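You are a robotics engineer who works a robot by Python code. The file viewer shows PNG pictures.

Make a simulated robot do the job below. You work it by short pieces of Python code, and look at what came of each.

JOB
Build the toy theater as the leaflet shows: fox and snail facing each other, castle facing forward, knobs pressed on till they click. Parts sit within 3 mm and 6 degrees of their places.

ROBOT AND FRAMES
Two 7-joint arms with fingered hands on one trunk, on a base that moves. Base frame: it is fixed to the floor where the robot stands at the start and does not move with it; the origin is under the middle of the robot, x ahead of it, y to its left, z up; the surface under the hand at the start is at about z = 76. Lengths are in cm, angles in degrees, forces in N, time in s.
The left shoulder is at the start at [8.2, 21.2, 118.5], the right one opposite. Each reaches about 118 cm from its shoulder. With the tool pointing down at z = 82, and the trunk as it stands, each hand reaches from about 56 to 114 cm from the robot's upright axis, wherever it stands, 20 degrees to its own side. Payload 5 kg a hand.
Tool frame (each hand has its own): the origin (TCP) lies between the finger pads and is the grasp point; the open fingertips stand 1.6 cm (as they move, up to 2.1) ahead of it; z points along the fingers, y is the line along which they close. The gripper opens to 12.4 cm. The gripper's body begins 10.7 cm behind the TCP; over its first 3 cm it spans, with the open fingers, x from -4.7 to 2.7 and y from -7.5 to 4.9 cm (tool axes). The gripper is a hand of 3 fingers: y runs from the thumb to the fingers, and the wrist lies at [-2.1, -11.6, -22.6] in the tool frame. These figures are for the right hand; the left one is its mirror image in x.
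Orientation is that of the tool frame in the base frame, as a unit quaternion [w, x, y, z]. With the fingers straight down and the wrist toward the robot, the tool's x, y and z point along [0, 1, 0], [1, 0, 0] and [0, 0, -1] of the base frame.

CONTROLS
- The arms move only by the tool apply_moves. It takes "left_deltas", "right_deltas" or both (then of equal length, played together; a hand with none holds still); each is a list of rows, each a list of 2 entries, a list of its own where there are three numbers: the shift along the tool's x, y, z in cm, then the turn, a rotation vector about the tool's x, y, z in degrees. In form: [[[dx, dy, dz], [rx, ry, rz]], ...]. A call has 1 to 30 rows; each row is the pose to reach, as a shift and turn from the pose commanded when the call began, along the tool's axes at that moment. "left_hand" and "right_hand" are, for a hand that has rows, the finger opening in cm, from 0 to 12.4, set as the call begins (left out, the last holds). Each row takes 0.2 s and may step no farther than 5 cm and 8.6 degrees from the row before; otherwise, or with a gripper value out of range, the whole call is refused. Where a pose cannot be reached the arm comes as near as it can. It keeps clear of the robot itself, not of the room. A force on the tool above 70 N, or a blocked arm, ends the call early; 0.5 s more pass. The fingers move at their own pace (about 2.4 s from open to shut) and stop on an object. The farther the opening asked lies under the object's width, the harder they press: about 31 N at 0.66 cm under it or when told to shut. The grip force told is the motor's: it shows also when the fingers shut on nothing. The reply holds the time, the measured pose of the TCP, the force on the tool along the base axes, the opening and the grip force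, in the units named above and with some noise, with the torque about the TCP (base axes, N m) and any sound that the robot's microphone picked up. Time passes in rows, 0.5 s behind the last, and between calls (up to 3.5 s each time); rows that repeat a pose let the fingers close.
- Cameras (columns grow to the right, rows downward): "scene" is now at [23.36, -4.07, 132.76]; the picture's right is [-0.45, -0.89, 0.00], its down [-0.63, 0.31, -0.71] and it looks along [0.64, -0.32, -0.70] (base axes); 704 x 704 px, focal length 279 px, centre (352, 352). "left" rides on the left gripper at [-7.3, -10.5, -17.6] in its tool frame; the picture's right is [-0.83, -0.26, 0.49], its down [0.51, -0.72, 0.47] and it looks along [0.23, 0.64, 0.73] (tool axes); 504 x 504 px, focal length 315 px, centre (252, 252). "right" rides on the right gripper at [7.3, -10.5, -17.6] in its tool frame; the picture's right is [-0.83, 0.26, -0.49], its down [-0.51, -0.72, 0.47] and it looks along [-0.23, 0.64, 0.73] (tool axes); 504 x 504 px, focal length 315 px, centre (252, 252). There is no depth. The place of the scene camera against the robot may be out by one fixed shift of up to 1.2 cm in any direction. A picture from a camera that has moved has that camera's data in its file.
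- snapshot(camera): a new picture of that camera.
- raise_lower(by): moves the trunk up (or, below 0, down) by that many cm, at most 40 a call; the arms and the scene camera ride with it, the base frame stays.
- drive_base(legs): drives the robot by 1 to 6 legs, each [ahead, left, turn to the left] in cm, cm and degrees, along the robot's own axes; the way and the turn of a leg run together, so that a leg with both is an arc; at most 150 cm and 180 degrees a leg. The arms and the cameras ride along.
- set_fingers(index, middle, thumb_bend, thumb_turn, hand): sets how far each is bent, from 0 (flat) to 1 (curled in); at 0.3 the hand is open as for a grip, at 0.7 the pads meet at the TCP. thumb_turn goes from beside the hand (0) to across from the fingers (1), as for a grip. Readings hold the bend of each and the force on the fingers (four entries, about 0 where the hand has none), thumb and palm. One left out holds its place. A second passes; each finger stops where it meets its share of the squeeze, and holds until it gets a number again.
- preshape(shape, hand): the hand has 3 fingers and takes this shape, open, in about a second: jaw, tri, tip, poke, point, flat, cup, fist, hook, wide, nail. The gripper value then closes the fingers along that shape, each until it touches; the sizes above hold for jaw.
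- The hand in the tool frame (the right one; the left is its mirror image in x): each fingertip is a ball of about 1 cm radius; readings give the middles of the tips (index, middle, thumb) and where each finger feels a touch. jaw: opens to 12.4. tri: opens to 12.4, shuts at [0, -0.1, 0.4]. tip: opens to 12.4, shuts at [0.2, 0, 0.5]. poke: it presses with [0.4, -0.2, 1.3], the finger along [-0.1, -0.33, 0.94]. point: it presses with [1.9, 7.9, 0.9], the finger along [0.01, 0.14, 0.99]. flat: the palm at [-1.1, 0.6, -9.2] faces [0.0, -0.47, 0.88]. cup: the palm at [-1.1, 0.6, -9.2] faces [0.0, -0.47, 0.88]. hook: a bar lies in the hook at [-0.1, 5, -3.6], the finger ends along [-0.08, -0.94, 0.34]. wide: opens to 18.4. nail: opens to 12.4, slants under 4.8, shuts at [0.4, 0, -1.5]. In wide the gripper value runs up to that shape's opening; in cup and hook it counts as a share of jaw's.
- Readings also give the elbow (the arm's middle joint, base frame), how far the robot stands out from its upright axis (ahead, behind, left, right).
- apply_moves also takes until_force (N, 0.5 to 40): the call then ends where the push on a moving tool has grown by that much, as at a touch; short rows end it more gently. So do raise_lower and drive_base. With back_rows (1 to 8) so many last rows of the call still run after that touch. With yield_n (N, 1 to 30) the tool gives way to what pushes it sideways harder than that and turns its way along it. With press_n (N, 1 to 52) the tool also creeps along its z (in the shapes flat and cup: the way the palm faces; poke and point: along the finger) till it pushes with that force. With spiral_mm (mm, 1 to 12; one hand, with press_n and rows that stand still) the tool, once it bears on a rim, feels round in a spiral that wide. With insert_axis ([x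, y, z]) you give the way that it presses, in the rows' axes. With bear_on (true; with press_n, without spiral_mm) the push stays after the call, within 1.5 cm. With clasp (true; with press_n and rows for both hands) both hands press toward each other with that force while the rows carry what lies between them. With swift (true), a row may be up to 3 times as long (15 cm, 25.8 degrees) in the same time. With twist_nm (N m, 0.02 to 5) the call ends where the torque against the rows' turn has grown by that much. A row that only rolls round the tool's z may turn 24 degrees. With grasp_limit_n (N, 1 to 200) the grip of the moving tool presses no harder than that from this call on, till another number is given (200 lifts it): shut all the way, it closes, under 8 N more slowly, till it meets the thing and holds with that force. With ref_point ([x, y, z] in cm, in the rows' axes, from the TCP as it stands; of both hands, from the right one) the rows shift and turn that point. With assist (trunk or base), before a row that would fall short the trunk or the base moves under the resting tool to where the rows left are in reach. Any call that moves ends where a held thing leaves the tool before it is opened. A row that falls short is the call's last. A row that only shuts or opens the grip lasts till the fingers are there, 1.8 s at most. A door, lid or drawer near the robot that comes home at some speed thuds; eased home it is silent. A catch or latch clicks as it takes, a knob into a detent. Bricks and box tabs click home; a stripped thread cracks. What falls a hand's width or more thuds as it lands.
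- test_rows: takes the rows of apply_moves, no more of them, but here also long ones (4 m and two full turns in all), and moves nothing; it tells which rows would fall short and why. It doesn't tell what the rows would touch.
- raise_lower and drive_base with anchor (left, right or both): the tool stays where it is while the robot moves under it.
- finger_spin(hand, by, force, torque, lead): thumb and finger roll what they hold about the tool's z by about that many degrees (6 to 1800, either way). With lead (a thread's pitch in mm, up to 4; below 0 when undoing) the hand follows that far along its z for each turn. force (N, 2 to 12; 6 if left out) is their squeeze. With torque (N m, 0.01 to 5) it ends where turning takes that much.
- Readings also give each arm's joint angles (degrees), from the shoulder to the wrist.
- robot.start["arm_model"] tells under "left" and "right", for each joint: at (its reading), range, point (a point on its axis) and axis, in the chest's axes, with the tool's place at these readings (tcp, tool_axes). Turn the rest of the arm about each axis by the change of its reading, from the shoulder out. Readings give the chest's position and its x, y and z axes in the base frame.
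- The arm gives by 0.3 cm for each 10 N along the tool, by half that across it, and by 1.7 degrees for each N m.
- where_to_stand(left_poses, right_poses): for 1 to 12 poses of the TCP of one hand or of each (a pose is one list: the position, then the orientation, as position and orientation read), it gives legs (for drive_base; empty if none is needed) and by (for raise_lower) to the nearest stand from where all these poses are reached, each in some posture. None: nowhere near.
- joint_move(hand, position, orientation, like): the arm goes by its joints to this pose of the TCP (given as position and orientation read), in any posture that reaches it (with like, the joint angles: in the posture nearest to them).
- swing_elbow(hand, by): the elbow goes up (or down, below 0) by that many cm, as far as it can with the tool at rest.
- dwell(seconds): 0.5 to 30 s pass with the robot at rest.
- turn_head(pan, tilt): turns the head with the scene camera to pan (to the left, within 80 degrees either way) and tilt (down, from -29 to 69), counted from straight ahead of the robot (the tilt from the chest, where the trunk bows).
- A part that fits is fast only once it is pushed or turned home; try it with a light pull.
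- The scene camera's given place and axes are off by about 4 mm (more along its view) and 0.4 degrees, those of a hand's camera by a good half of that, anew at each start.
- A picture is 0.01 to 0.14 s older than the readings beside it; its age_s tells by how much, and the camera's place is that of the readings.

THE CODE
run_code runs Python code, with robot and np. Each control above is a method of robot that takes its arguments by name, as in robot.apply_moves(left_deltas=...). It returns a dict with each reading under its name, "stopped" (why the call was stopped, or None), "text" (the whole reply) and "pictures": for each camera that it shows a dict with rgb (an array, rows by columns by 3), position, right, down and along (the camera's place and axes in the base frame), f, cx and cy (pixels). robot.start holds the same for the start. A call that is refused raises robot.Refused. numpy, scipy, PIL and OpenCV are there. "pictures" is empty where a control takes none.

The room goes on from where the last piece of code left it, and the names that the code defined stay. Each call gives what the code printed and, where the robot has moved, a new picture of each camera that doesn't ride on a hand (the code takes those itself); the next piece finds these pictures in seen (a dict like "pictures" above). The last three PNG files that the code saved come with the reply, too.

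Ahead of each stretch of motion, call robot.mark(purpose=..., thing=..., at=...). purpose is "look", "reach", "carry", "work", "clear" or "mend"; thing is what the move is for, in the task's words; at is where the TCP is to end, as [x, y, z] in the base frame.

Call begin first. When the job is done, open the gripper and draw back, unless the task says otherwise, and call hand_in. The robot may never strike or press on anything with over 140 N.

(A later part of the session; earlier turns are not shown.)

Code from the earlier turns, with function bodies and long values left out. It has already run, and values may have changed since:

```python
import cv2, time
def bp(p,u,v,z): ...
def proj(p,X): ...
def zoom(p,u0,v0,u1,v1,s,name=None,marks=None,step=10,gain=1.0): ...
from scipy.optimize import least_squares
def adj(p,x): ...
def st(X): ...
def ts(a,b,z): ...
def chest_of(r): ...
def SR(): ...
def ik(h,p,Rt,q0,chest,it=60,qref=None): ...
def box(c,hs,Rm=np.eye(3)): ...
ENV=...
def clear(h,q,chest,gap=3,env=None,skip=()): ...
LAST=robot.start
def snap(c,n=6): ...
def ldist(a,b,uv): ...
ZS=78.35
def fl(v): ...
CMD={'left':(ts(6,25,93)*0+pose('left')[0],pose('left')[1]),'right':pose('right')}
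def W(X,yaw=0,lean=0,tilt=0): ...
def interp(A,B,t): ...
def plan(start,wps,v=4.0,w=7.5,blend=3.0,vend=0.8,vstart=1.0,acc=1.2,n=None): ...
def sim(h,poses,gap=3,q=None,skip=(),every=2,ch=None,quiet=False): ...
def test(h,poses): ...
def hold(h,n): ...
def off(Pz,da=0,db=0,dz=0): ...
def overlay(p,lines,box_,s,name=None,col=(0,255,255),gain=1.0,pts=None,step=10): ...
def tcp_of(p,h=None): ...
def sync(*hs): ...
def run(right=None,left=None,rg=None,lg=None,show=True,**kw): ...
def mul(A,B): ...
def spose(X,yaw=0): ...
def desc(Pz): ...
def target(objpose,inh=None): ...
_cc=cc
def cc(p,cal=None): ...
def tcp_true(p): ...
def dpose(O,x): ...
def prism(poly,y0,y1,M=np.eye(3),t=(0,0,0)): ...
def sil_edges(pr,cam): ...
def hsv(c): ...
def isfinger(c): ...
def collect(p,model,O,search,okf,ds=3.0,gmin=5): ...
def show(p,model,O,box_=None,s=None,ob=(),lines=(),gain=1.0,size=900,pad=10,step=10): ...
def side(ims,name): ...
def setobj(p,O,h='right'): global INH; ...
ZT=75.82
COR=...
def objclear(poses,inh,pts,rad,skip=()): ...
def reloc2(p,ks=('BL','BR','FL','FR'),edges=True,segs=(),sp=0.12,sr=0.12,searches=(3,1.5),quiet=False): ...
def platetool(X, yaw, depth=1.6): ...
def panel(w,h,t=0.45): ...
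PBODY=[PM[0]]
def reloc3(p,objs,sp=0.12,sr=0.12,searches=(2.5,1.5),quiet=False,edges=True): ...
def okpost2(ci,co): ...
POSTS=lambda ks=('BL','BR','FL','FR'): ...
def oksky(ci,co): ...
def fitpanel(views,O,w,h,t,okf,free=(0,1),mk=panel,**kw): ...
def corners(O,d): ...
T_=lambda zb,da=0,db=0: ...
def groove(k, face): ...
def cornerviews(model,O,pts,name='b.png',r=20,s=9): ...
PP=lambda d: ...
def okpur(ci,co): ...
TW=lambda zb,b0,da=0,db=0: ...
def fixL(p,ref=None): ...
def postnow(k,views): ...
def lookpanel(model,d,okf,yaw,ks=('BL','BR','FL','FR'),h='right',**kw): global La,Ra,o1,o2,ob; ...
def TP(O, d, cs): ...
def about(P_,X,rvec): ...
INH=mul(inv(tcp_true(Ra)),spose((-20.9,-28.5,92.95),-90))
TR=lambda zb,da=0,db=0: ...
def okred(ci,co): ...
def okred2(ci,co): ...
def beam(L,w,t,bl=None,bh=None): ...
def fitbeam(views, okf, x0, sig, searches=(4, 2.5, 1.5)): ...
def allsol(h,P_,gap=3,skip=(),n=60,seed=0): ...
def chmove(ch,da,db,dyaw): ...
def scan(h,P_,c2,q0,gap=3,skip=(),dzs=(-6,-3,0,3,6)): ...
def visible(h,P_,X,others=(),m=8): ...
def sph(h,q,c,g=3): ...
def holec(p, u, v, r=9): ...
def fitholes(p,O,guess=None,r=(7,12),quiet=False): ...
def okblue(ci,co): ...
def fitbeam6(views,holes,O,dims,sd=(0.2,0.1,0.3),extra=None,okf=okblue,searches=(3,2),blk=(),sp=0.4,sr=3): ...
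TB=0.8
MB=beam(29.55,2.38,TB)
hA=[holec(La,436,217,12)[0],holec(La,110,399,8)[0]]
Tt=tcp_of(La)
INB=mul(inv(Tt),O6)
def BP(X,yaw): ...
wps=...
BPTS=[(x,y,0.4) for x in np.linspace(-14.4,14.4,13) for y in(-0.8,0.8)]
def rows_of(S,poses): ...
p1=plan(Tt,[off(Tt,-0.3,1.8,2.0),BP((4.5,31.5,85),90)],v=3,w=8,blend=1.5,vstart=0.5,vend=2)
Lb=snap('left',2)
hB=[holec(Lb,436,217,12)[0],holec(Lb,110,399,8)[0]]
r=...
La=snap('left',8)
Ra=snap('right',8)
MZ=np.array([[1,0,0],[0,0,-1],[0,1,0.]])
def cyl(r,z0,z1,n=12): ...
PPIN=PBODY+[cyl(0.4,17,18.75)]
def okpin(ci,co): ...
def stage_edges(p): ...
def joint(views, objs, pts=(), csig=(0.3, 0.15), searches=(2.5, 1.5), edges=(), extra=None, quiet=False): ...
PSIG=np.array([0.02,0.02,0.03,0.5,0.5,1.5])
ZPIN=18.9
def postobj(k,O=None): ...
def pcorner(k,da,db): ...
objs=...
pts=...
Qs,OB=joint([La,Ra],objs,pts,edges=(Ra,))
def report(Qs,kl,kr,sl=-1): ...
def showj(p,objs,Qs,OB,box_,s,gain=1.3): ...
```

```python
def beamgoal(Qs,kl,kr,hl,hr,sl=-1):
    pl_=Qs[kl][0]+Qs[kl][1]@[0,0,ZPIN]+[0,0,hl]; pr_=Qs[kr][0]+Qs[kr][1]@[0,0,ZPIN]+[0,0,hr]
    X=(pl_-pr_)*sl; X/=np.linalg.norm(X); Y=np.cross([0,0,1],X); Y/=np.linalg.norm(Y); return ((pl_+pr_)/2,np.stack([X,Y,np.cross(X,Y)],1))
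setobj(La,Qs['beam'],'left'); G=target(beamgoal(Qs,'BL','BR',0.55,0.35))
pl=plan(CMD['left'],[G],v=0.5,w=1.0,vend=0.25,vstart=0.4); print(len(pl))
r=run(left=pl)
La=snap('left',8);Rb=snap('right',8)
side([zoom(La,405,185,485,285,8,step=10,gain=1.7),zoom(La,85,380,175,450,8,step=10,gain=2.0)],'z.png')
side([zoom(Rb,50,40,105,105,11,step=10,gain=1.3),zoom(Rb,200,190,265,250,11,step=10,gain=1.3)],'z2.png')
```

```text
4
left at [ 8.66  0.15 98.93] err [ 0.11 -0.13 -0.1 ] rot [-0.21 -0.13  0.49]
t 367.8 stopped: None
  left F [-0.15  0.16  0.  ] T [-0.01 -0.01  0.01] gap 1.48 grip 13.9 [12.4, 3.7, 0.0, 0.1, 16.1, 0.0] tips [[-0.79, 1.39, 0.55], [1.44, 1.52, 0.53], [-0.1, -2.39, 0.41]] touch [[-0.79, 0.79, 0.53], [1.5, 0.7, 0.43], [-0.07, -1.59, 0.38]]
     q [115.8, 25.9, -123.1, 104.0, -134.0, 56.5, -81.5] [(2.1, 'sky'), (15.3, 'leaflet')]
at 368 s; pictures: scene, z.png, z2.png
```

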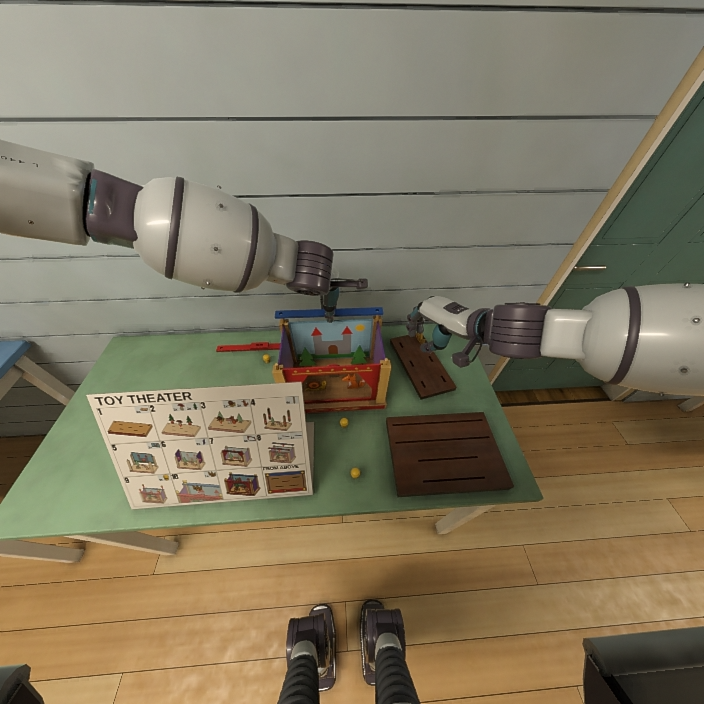

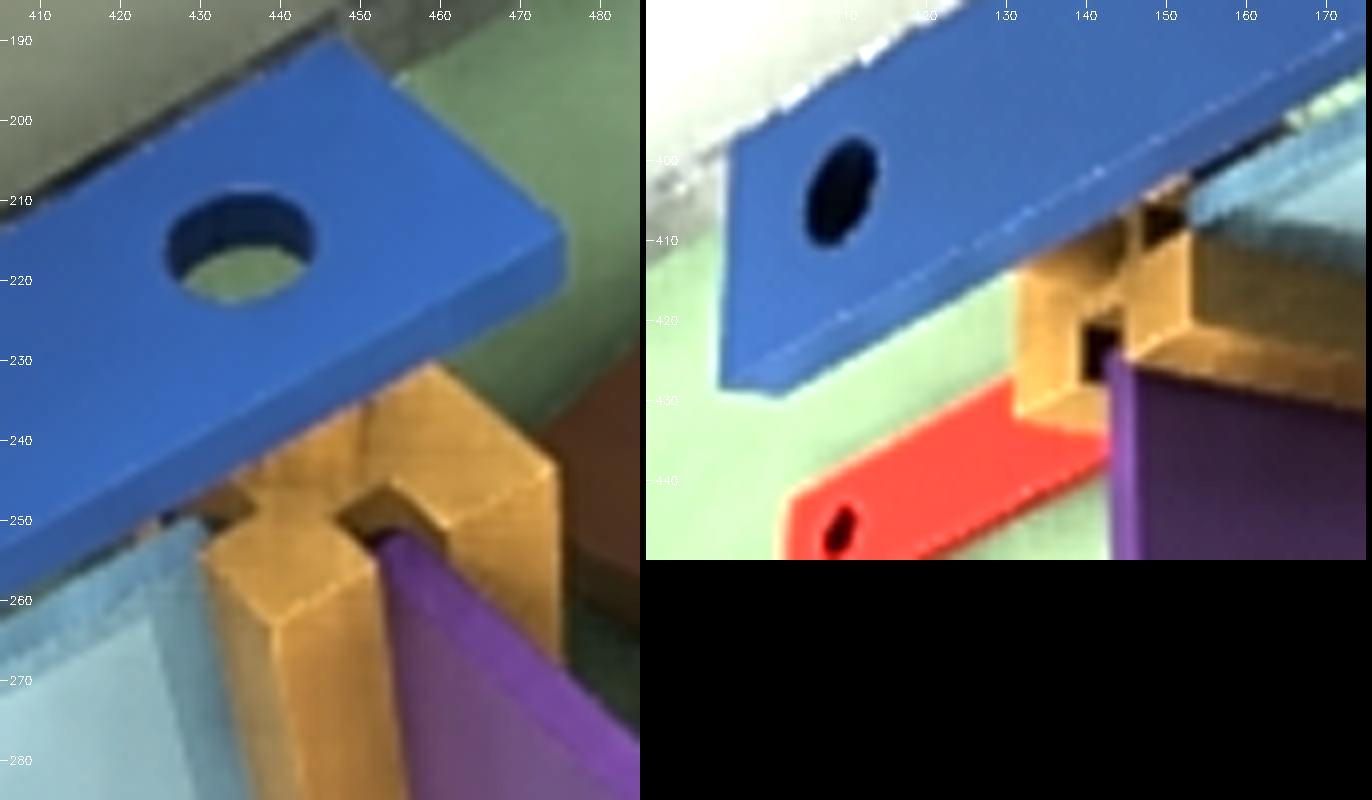

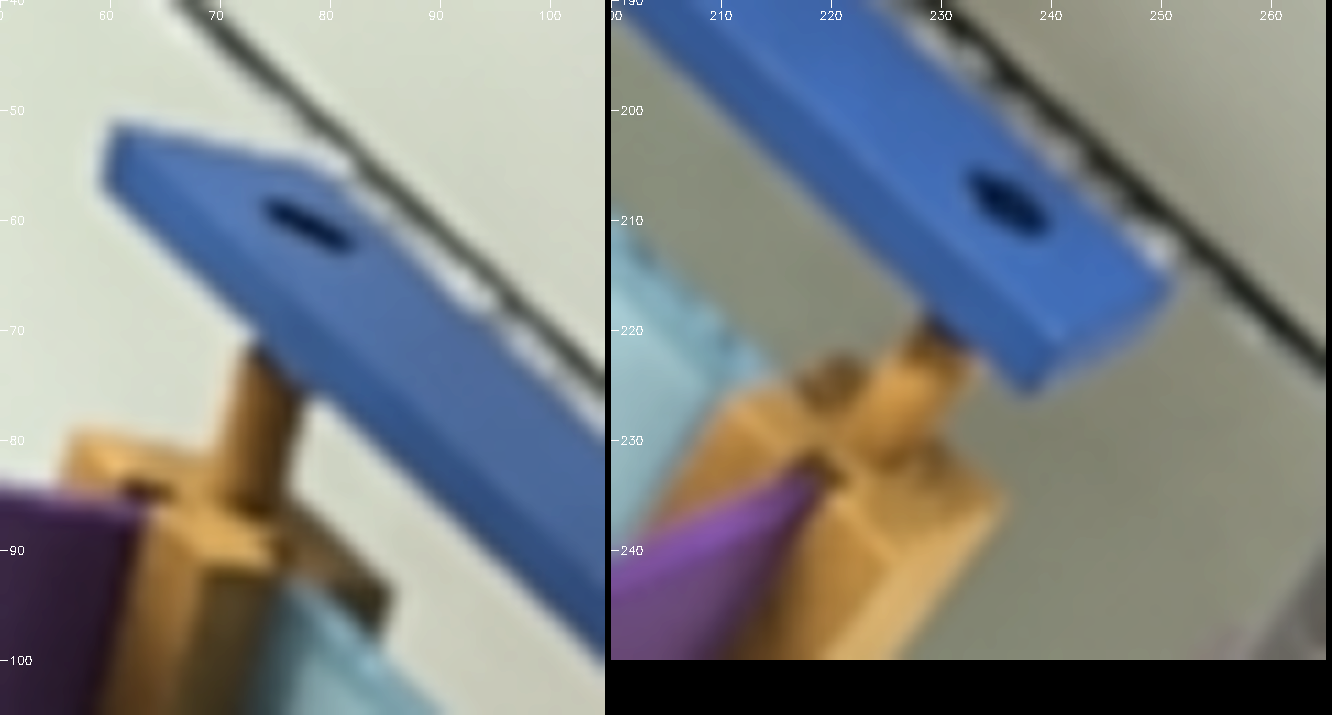

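```python
La0=None
Rb['adj']=Ra['adj'].copy(); La['adj']=np.r_[SR()@[0.02,0.38,0.14],SR()@[0.13,0.16,-0.28]]
objs2={'BL':postobj('BL'),'BR':postobj('BR'),'FR':postobj('FR'),'beam':dict(m=MB,O=mul(tcp_true(La),INH),ok=okblue,sig=np.array([.5,.5,.5,3,3,3]))}
pts=[(La,'BR',pcorner('BR',-1,1),(439.3,263.3),.8),(La,'BR',pcorner('BR',-1,-1),(474.6,243.3),.5),(La,'BL',pcorner('BL',-1,1),(131.0,432.0),.5),(La,'BL',pcorner('BL',-1,-1),(153.3,422.0),.6),
(Ra,'BL',(0,0,ZPIN),(75.3,72.6),.5),(Ra,'BR',(0,0,ZPIN),(231.3,219.3),.5),
(La,'beam',(13.2,0,TB),(435.1,215.9),.2),(La,'beam',(-13.2,0,TB),holec(La,109,404,9)[0],.2),(Rb,'beam',(-13.2,0,TB),(78.2,60.6),.3),(Rb,'beam',(13.2,0,TB),(236.1,208.5),.3)]
pts=[((Rb,)+p[1:]) if p[0] is Ra else p for p in pts]
Q2,OB=joint([La,Rb],objs2,pts,edges=(Rb,)); rp=report(Q2,'BL','BR')
side([showj(La,objs2,Q2,OB,(405,185,485,285),8,1.6),showj(La,objs2,Q2,OB,(85,380,175,450),8,1.8)],'z.png')
side([showj(Rb,objs2,Q2,OB,(50,40,105,105),11),showj(Rb,objs2,Q2,OB,(200,190,265,250),11)],'z2.png')
```

```text
edges [('l', 'BL', 7), ('l', 'BR', 3), ('l', 'beam', 131), ('r', 'BL', 11), ('r', 'BR', 14), ('r', 'FR', 3), ('r', 'beam', 55), ('r', None, 22)]
pts [[0.1, 1.2], [0.0, -0.1], [0.3, 0.6], [-0.2, -0.5], [0.7, -1.0], [0.6, -0.1], [-0.5, -0.7], [-0.1, -0.0], [0.4, -0.1], [0.4, -0.6]]
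left adj [-0.01  0.23  0.09] [ 0.33  0.08 -0.17]
right adj [-0.18  0.36  0.04] [-0.04 -0.07  0.04]
BL pin [ 8.32 13.65 97.58] hole [ 8.52 13.87 98.04] hole-pin [0.21 0.22 0.46]
BR pin [  8.18 -12.79  97.58] hole [  8.13 -12.52  98.22] hole-pin [-0.04  0.26  0.64]
roll 5.3 pin dist 26.44
at 368 s; pictures: z.png, z2.png
```

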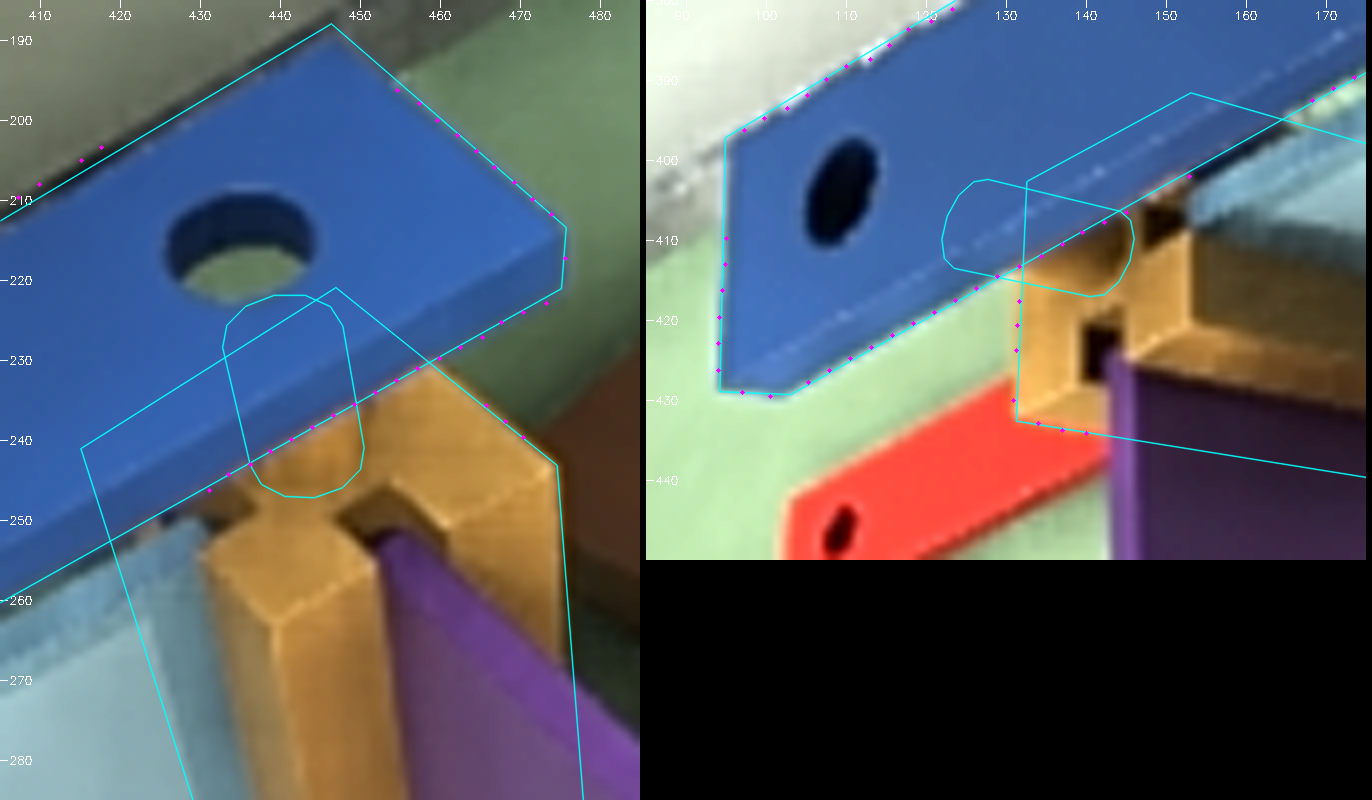

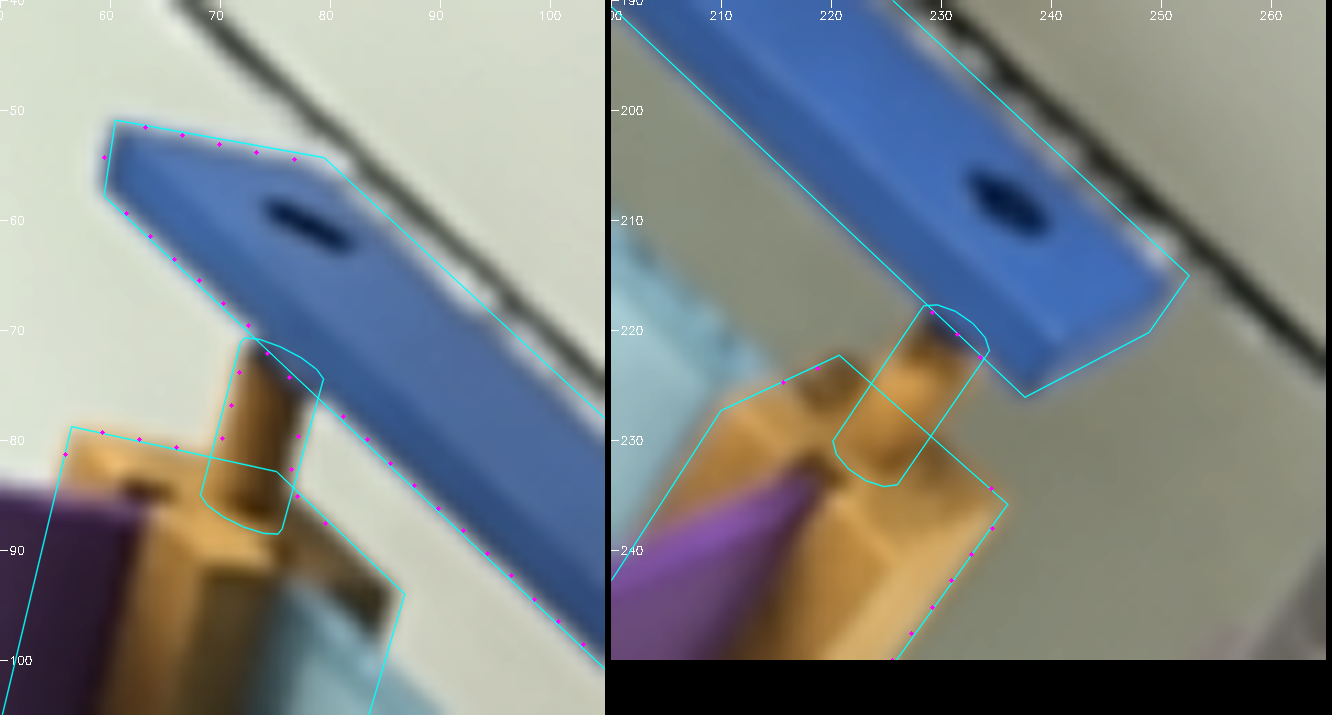

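```python
def okblue2(ci,co): return okblue(ci,co) and (hsv(co)[1]>0.22 and hsv(co)[2]>0.2 or hsv(co)[2]>0.6)
def joint2(views,objs,pts,a0,csig,**kw):
    # priors centred on given camera corrections
    tmp=[]
    for p,a in zip(views,a0):
        q=dict(p); q.pop('adj',None); b=adj(p,a)
        for k in ('position','right','down','along'): q[k]=b[k]
        tmp.append(q)
    mp={id(p):q for p,q in zip(views,tmp)}
    Q,OB=joint(tmp,objs,[(mp[id(p[0])],)+tuple(p[1:]) for p in pts],csig=csig,**kw)
    for p,q,a in zip(views,tmp,a0): p['adj']=a+q['adj']
    inv_={id(q):p for p,q in zip(views,tmp)}
    return Q,[(inv_[id(o[0])],)+o[1:] for o in OB]
aL=np.r_[SR()@[0.02,0.38,0.14],SR()@[0.13,0.16,-0.28]]; La['adj']=aL
objs2={k:dict(postobj(k,Qs[k]),sig=np.array([.01,.01,.01,.05,.05,.3])) for k in ('BL','BR')}
objs2['beam']=dict(m=MB,O=mul(tcp_true(La),INH),ok=okblue2,sig=np.array([.15,.15,.15,0.7,0.5,0.7]))
Q2,OB=joint2([La,Rb],objs2,pts,[aL,Ra['adj'].copy()],(0.06,0.06)); rp=report(Q2,'BL','BR'); print('predicted'); report(dict(Qs,beam=objs2['beam']['O']),'BL','BR');
```

```text
edges [('l', 'BL', 7), ('l', 'BR', 2), ('l', 'beam', 26), ('r', 'BL', 12), ('r', 'BR', 17), ('r', 'beam', 35)]
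pts [[-0.1, 0.7], [0.3, 0.2], [0.2, 0.8], [-0.1, -1.3], [0.4, -1.0], [0.3, -0.7], [-0.2, -0.4], [-0.1, -0.1], [0.2, 0.0], [-0.1, 0.1]]
left adj [-0.06 -0.03 -0.01] [-0.02  0.02 -0.01]
right adj [-0.04 -0.05  0.03] [-0.02 -0.01  0.01]
BL pin [ 8.29 13.65 97.58] hole [ 8.39 13.83 98.05] hole-pin [0.11 0.18 0.47]
BR pin [  8.12 -12.82  97.58] hole [  8.12 -12.57  98.04] hole-pin [-0.    0.25  0.46]
roll -0.05 pin dist 26.47
predicted
BL pin [ 8.28 13.65 97.58] hole [ 8.35 13.84 98.14] hole-pin [0.07 0.19 0.56]
BR pin [  8.11 -12.82  97.58] hole [  8.28 -12.56  97.97] hole-pin [0.17 0.26 0.39]
roll -0.03 pin dist 26.48
at 368 s; pictures: none, as the robot has not moved
```

```python
sync('left'); P0=CMD['left']; c=st(Q2['beam'][0])
P1=about(off(P0,-0.07,-0.22,-0.2),c,[0,0,0.25])
pl=[interp(P0,P1,0.6),P1,off(P1,0,0,-0.15),off(P1,0,0,-0.35),off(P1,0,0,-0.55),off(P1,0,0,-0.7)]
r=run(left=pl,until_force=2.5)
La=snap('left',8);Rb=snap('right',8)
side([zoom(La,405,185,485,285,8,step=10,gain=1.7),zoom(La,85,380,175,450,8,step=10,gain=2.0)],'z.png')
side([zoom(Rb,50,40,105,105,11,step=10,gain=1.3),zoom(Rb,200,190,265,250,11,step=10,gain=1.3)],'z2.png')
```

```text
left at [ 8.64 -0.2  98.07] err [ 0.04 -0.13  0.04] rot [ 0.15 -0.02 -0.25]
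t 369.4 stopped: None
  left F [ 0.18 -0.26 -0.2 ] T [ 0.03 -0.    0.  ] gap 1.47 grip 13.6 [12.3, 3.6, 0.0, 0.0, 16.1, 0.1] tips [[-0.79, 1.39, 0.55], [1.44, 1.52, 0.53], [-0.1, -2.39, 0.41]] touch [[-0.76, 0.77, 0.54], [1.49, 0.66, 0.57], [-0.1, -1.6, 0.42]]
     q [114.9, 25.5, -123.1, 103.5, -134.8, 56.5, -81.0] [(1.3, 'sky'), (14.6, 'leaflet')]
at 369 s; pictures: scene, z.png, z2.png
```

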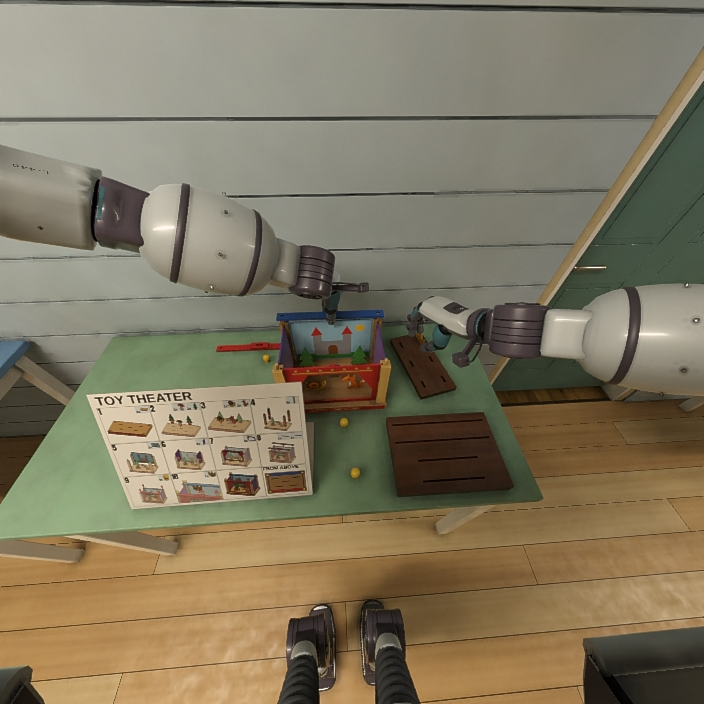

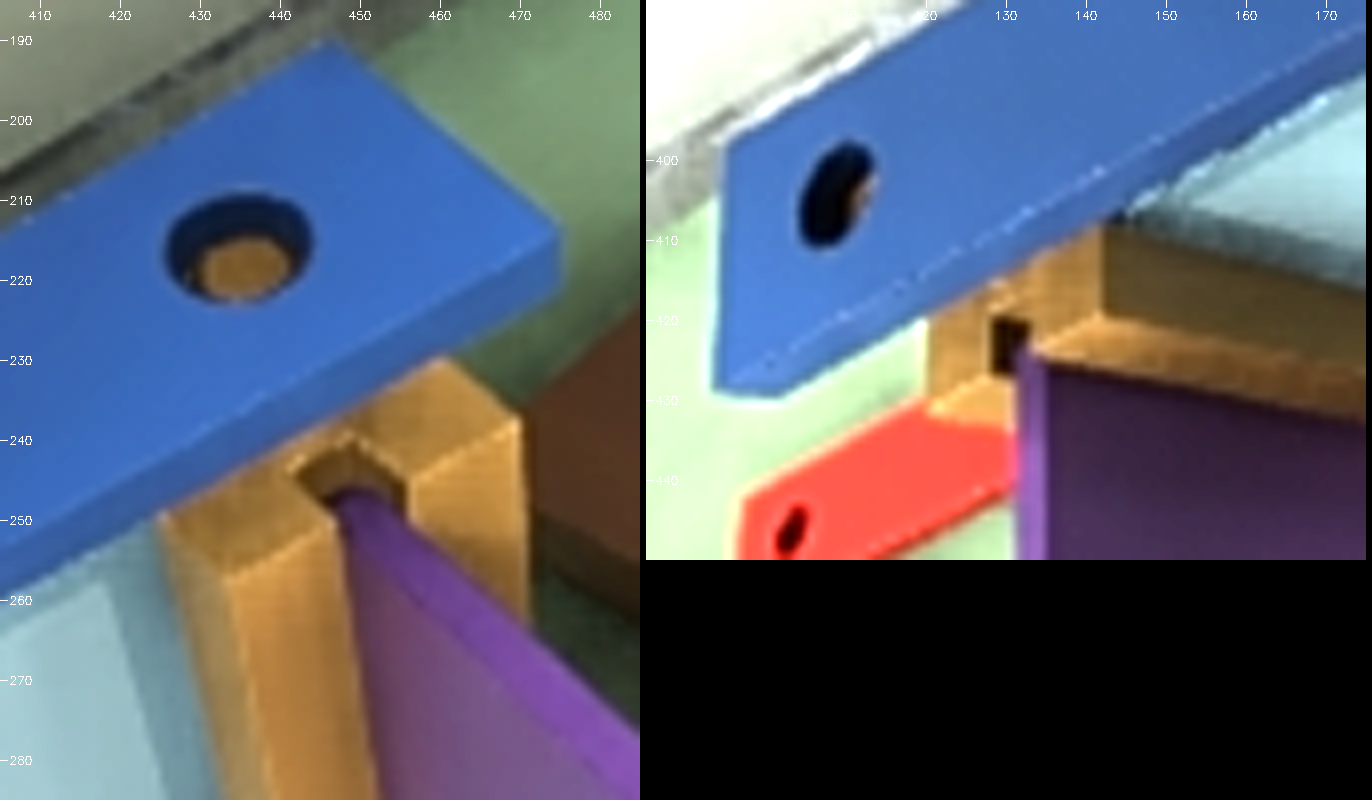

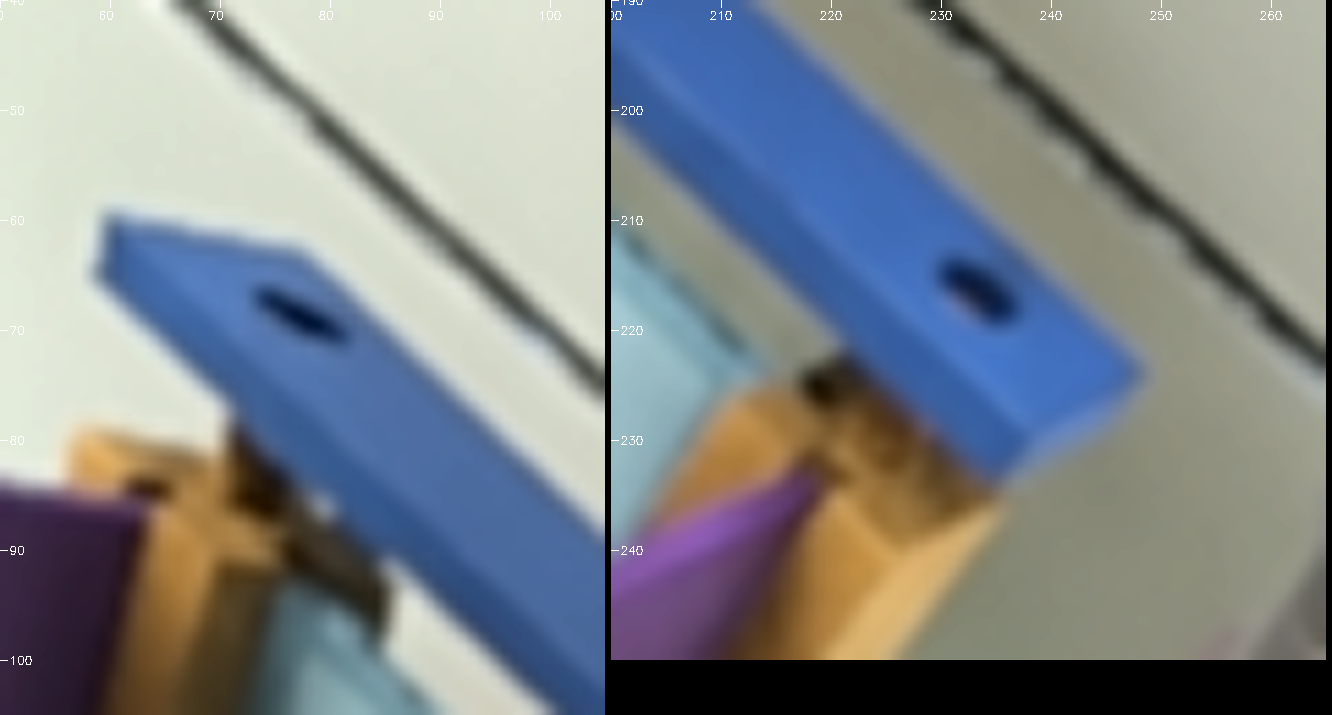

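```python
P0=CMD['left']
pl=[off(P0,0,0.05,-z) for z in (0.35,0.7,1.0,1.25,1.42,1.55,1.65,1.75)]
r=run(left=pl,until_force=3)
La=snap('left',8);Rb=snap('right',8)
side([zoom(La,405,185,485,285,8,step=10,gain=1.7),zoom(La,85,380,175,450,8,step=10,gain=2.0)],'z.png')
side([zoom(Rb,50,50,105,115,11,step=10,gain=1.3),zoom(Rb,200,200,265,260,11,step=10,gain=1.3)],'z2.png')
```

```text
left at [ 8.57 -0.14 96.73] err [-0.06  0.01  0.41] rot [-0.09  0.01  0.01]
t 371.4 stopped: stopped in row 8 (left hand): the force on the tool changed by as much as was asked; the commanded pose now lies on the row's line, as far along as the tool got
  * stopped in row 8 (left hand) the force on the tool changed by as much as was asked; the commanded pose now lies on the row's line, as far along as the tool got
  left F [0.01 0.32 0.5 ] T [0.04 0.03 0.01] gap 1.44 grip 14.0 [12.5, 3.2, 0.1, 0.1, 15.8, 0.0] tips [[-0.79, 1.39, 0.55], [1.68, 1.5, 0.52], [-0.1, -2.39, 0.41]] touch [[-0.8, 0.75, 0.46], [1.47, 0.77, 0.5], [0.04, -1.57, 0.53]]
     q [114.0, 25.0, -123.9, 103.0, -135.9, 55.9, -79.9] [(0.2, 'sky'), (13.5, 'leaflet')]
at 371 s; pictures: scene, z.png, z2.png
```

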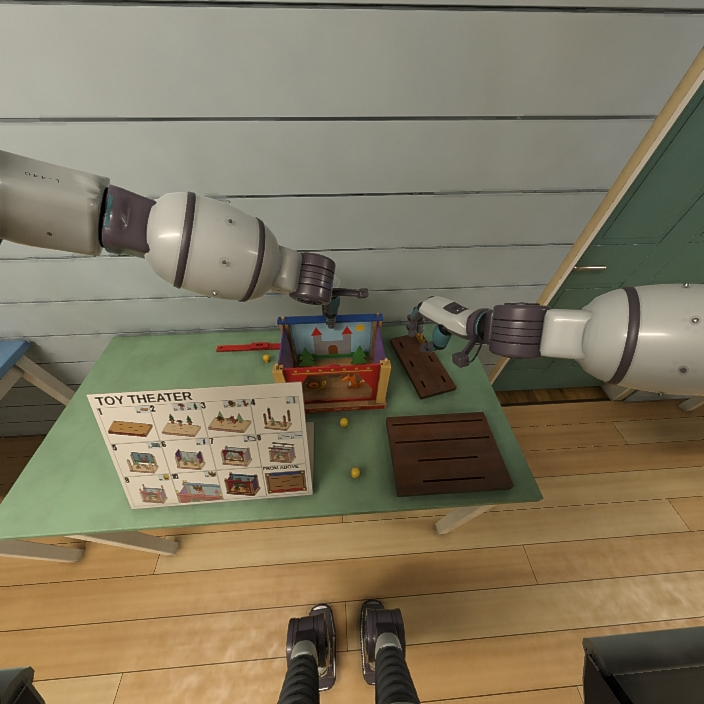

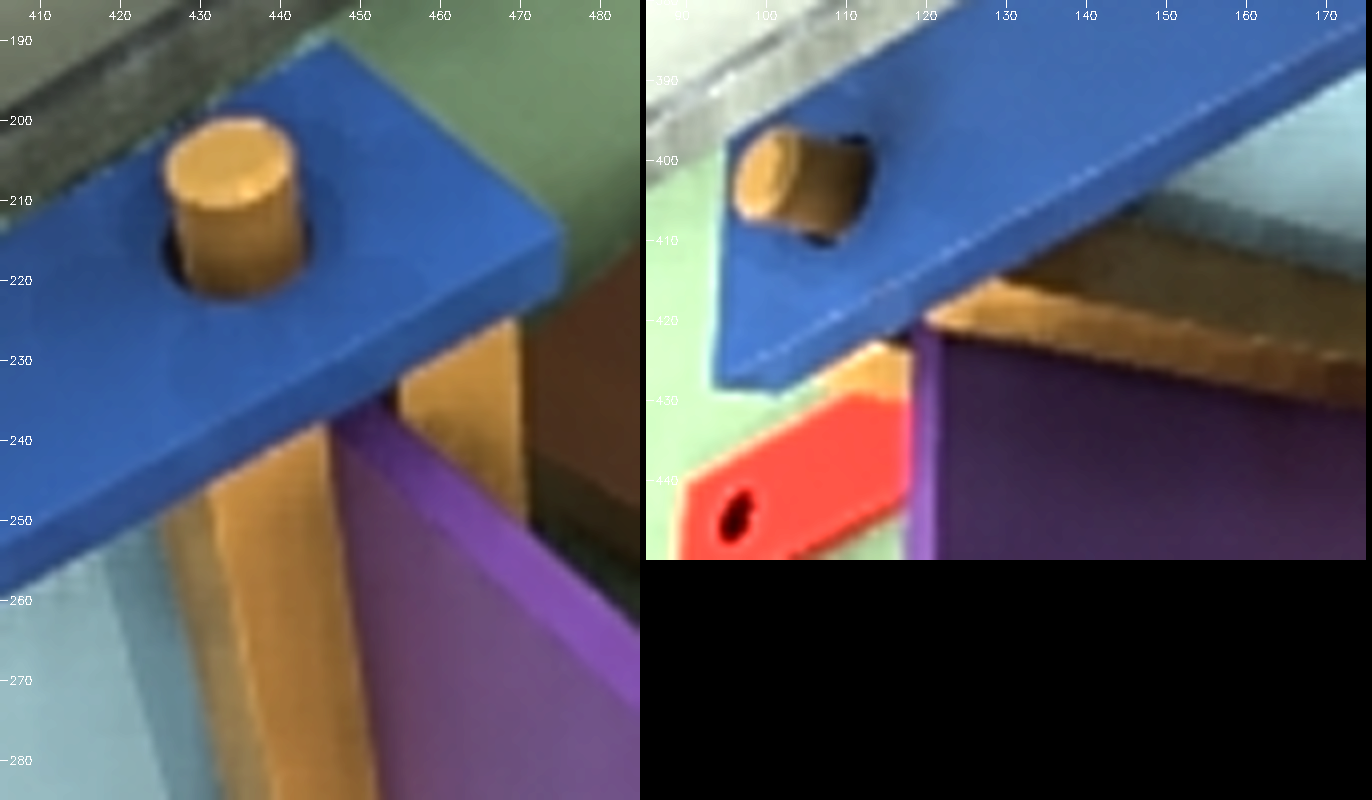

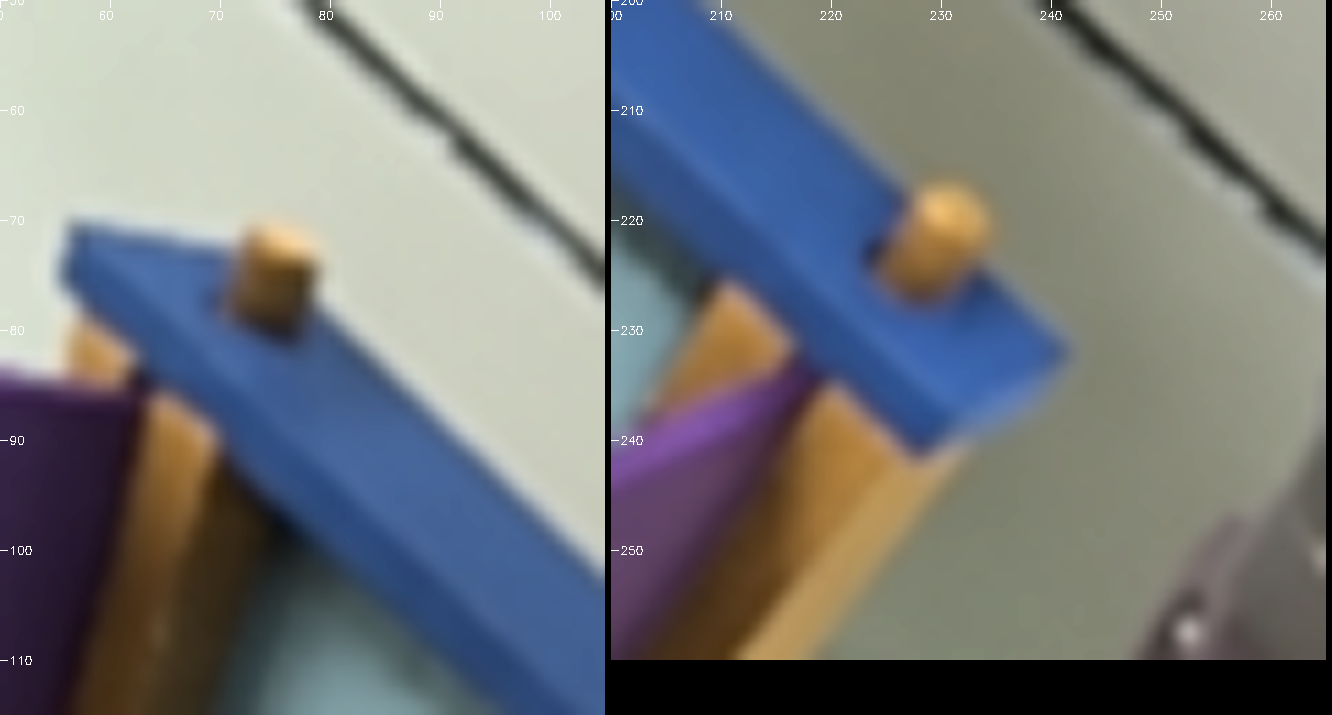

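```python
ENV['blue']=box([8.2,0,96.08],[1.2,14.8,0.4]); ch=chest_of(LAST); sync()
P0=CMD['left']; PH=W((16.83,26.3,80.2),-0.2)
pl=hold('left',2)+plan(P0,[off(P0,0,0,5.5),W((12,17,103)),W((16.5,28,96)),PH],v=4.3,blend=[3,8,8],vstart=0.7,vend=0.8); print(len(pl))
q=sim('left',pl,gap=4.4,skip=('blue','sky','redb','table'),every=2); print(clear('left',ik('left',*W((16.83,26.3,77.7)),q,ch)[0],ch,4.4,skip=('redb','table')))
test('left',pl)
```

```text
17
    0 [ 8.57 -0.14 96.73] [ 114.   25. -124.  103. -136.   56.  -80.] 0.0 [(7.7, 'tl'), (13.5, 'leaflet')]
    2 [ 8.57 -0.14 98.  ] [ 115.   25. -124.  103. -135.   56.  -81.] 0.0 [(8.7, 'tr'), (14.6, 'leaflet')]
    4 [  9.13   2.66 102.35] [ 119.   29. -124.  105. -130.   55.  -85.] 0.0 [(8.5, 'pBL'), (18.6, 'leaflet')]
    6 [ 10.81  10.96 102.67] [ 121.   35. -126.  104. -126.   51.  -93.] 0.0 [(3.8, 'pBL'), (20.5, 'leaflet')]
    8 [ 12.96  18.99 101.24] [ 122.   41. -129.  100. -122.   45. -102.] 0.0 [(4.7, 'pBL'), (18.8, 'wall')]
    10 [15.52 25.47 96.64] [ 118.   43. -131.   93. -122.   38. -107.] 0.0 [(4.8, 'wall'), (16.3, 'wall')]
    12 [16.64 27.21 88.9 ] [ 111.   41. -131.   86. -127.   33. -105.] 0.0 [(3.6, 'wall'), (14.8, 'leaflet')]
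    14 [16.77 26.62 83.16] [ 105.   39. -130.   82. -132.   31. -101.] 0.0 [(3.5, 'wall'), (11.0, 'leaflet')]
    16 [16.83 26.3  80.2 ] [ 102.   37. -129.   79. -135.   30.  -99.] 0.0 [(2.5, 'pBL'), (9.4, 'leaflet')]
sim left 17 rows hand (2.5, 'pBL', 16) arm (9.4, 'leaflet', 16) err 0.0 margin 16 q [ 102.   37. -129.   79. -135.   30.  -99.]
[(1.9, 'blue'), (8.0, 'leaflet')]
test: every row is in reach
at 371 s; pictures: scene
```

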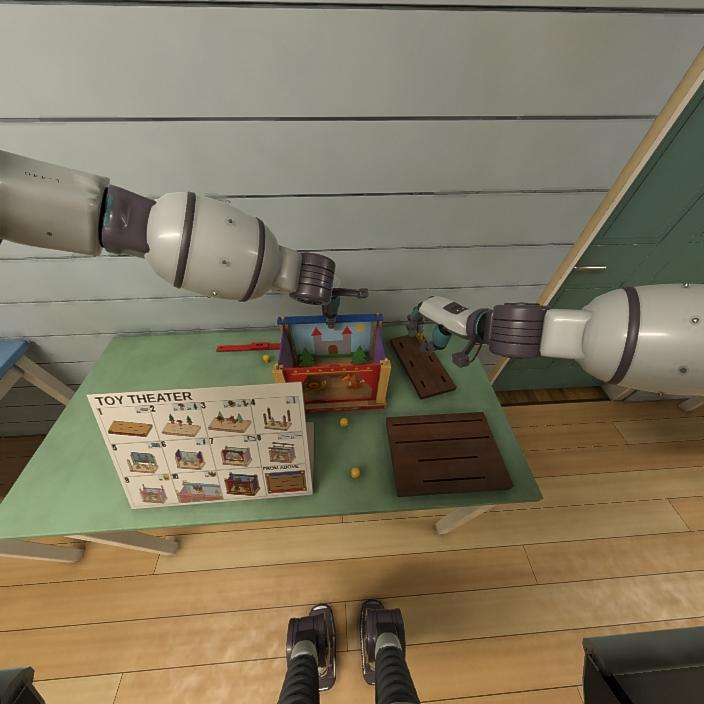

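```python
robot.mark(purpose='reach',thing='red beam',at=fl(ts(16.83,26.3,77.7)))
r=run(left=pl,lg=4.4)
La=snap('left',8);Rb=snap('right',4); Sa=snap('scene',4); side([La['rgb'],zoom(La,170,230,340,420,4,step=20,gain=1.4),Rb['rgb']],'z.png')
```

```text
left at [16.93 26.64 80.17] err [ 0.1   0.34 -0.03] rot [ 0.23 -0.17  0.28]
t 376.5 stopped: None
  left F [ 0.44 -0.08  0.2 ] T [ 0.04 -0.01 -0.03] gap 4.27 grip 0.1 [0.1, 0.0, 0.1, 0.1, 0.1, 0.0] tips [[-0.92, 3.1, 0.55], [1.58, 3.18, 0.53], [0.02, -3.33, 0.45]] touch None
     q [97.5, 39.7, -121.9, 79.2, -135.0, 32.7, -104.2] [(2.6, 'blue'), (8.4, 'leaflet')]
at 376 s; pictures: scene, z.png
```

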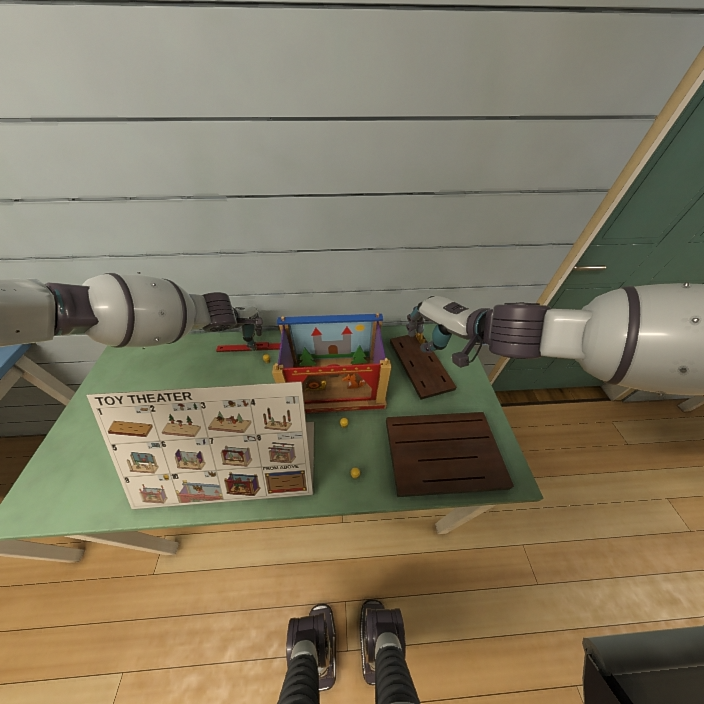

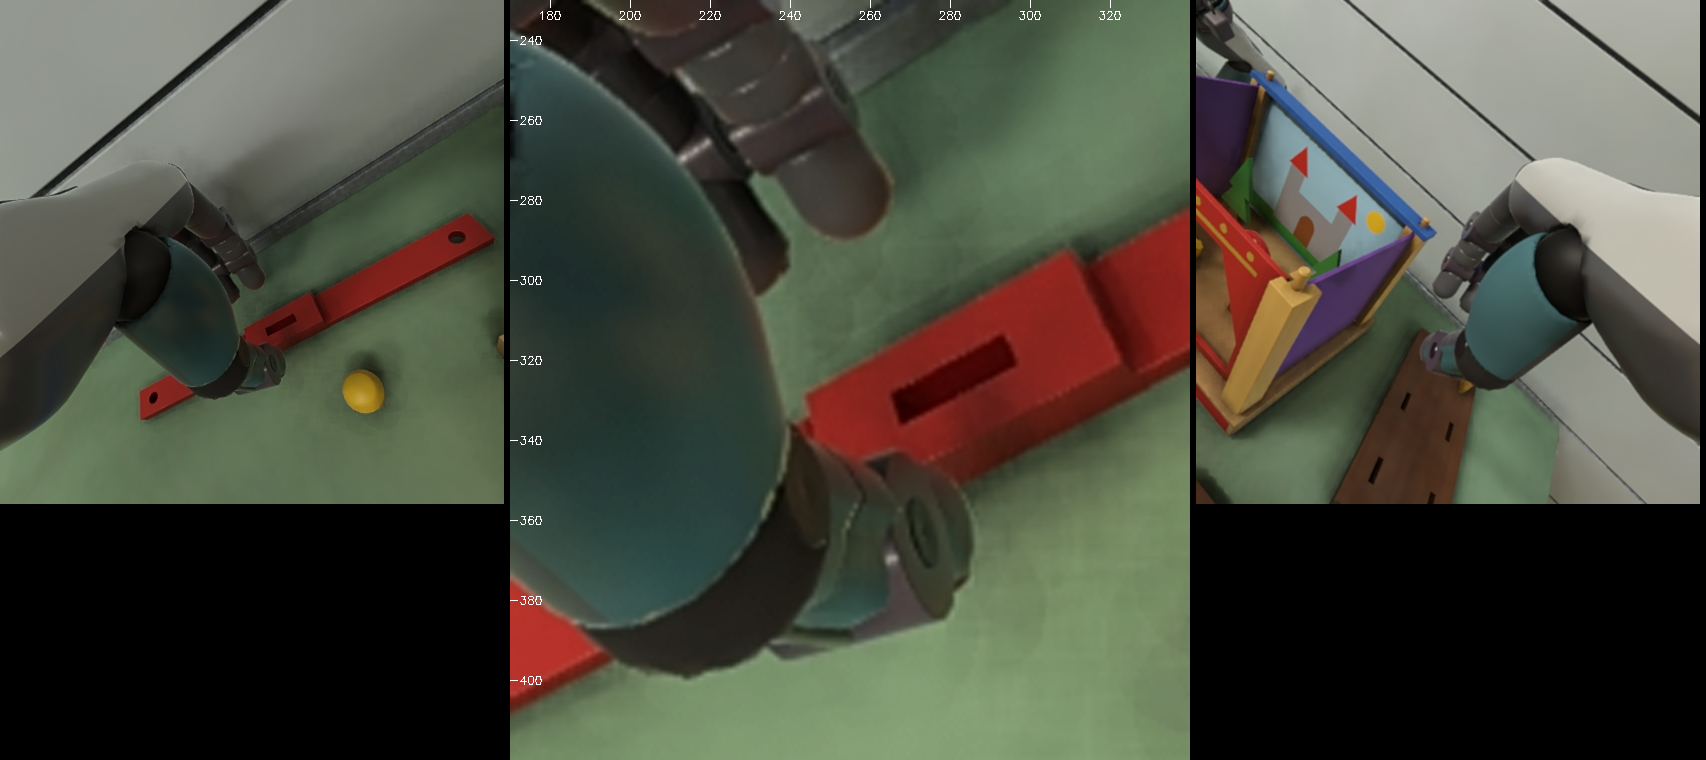

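```python
hA=[holec(La,153,398,8)[0],holec(La,457,237,12)[0]]; print(hA)
for bh in (1.4,1.6,1.8):
    m_,O7,ob=fitbeam6([La],[(La,1,hA[0]),(La,-1,hA[1])],spose((16.83,25.79,ZT),89.8),(29.55,2.38,0.8),sd=(.1,.05,.2),searches=(4,2),okf=okred2,blk=(6.0,bh),extra=lambda Q:Q[1][2,:2]/0.003)
m_,O7,ob=fitbeam6([La],[(La,1,hA[0]),(La,-1,hA[1])],spose((16.83,25.79,ZT),89.8),(29.55,2.38,0.8),sd=(.1,.05,.2),searches=(4,2),okf=okred2,blk=(6.0,1.6),extra=lambda Q:Q[1][2,:2]/0.003)
side([show(La,m_,O7,(235,280,335,360),8,ob,gain=1.6),show(La,m_,O7,(425,205,504,275),8,ob,gain=1.6)],'z.png')
pc=cc(La); Z=lambda u,v,h: O7[1].T@(bp(pc,u,v,O7[0][2]+h)-O7[0])
print([Z(u,v,1.6).round(2) for u,v in((265,328.5),(267.5,336),(293.5,313.5),(296.5,320.5))])
# knob A from above
print('knobA',st(bp(pc,363.3,391,77.9)))
```

```text
[array([153.49, 397.95]), array([456.92, 237.31])]
n [218] rms 0.22 holes [0.14 0.11 0.11 0.11] dims [29.54  2.45  0.59] sd [0.01 0.01 0.02 0.16 0.12 0.06 0.02 0.01 0.01]
  centre [16.67 25.74 75.96] holes(under) [16.7  38.94 75.94] [16.65 12.54 75.97] pitch -0.07 roll 0.17
n [216] rms 0.2 holes [ 0.08 -0.03 -0.04 -0.17] dims [29.54  2.38  0.73] sd [0.01 0.01 0.02 0.16 0.12 0.06 0.02 0.01 0.01]
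  centre [16.69 25.73 75.83] holes(under) [16.71 38.93 75.81] [16.67 12.53 75.84] pitch -0.06 roll -0.04
n [216] rms 0.24 holes [ 0.04 -0.16 -0.16 -0.39] dims [29.54  2.32  0.86] sd [0.01 0.01 0.02 0.16 0.11 0.05 0.02 0.01 0.01]
  centre [16.71 25.72 75.7 ] holes(under) [16.72 38.92 75.7 ] [16.7  12.52 75.69] pitch 0.02 roll -0.3
n [216] rms 0.2 holes [ 0.08 -0.03 -0.04 -0.17] dims [29.54  2.38  0.73] sd [0.01 0.01 0.02 0.16 0.12 0.06 0.02 0.01 0.01]
  centre [16.69 25.73 75.83] holes(under) [16.71 38.93 75.81] [16.67 12.53 75.84] pitch -0.06 roll -0.04
[array([ 1.24, -0.31,  1.6 ]), array([1.24, 0.33, 1.6 ]), array([-1.24, -0.28,  1.6 ]), array([-1.25,  0.32,  1.6 ])]
knobA [10.36 22.3  77.9 ]
at 376 s; pictures: z.png
```

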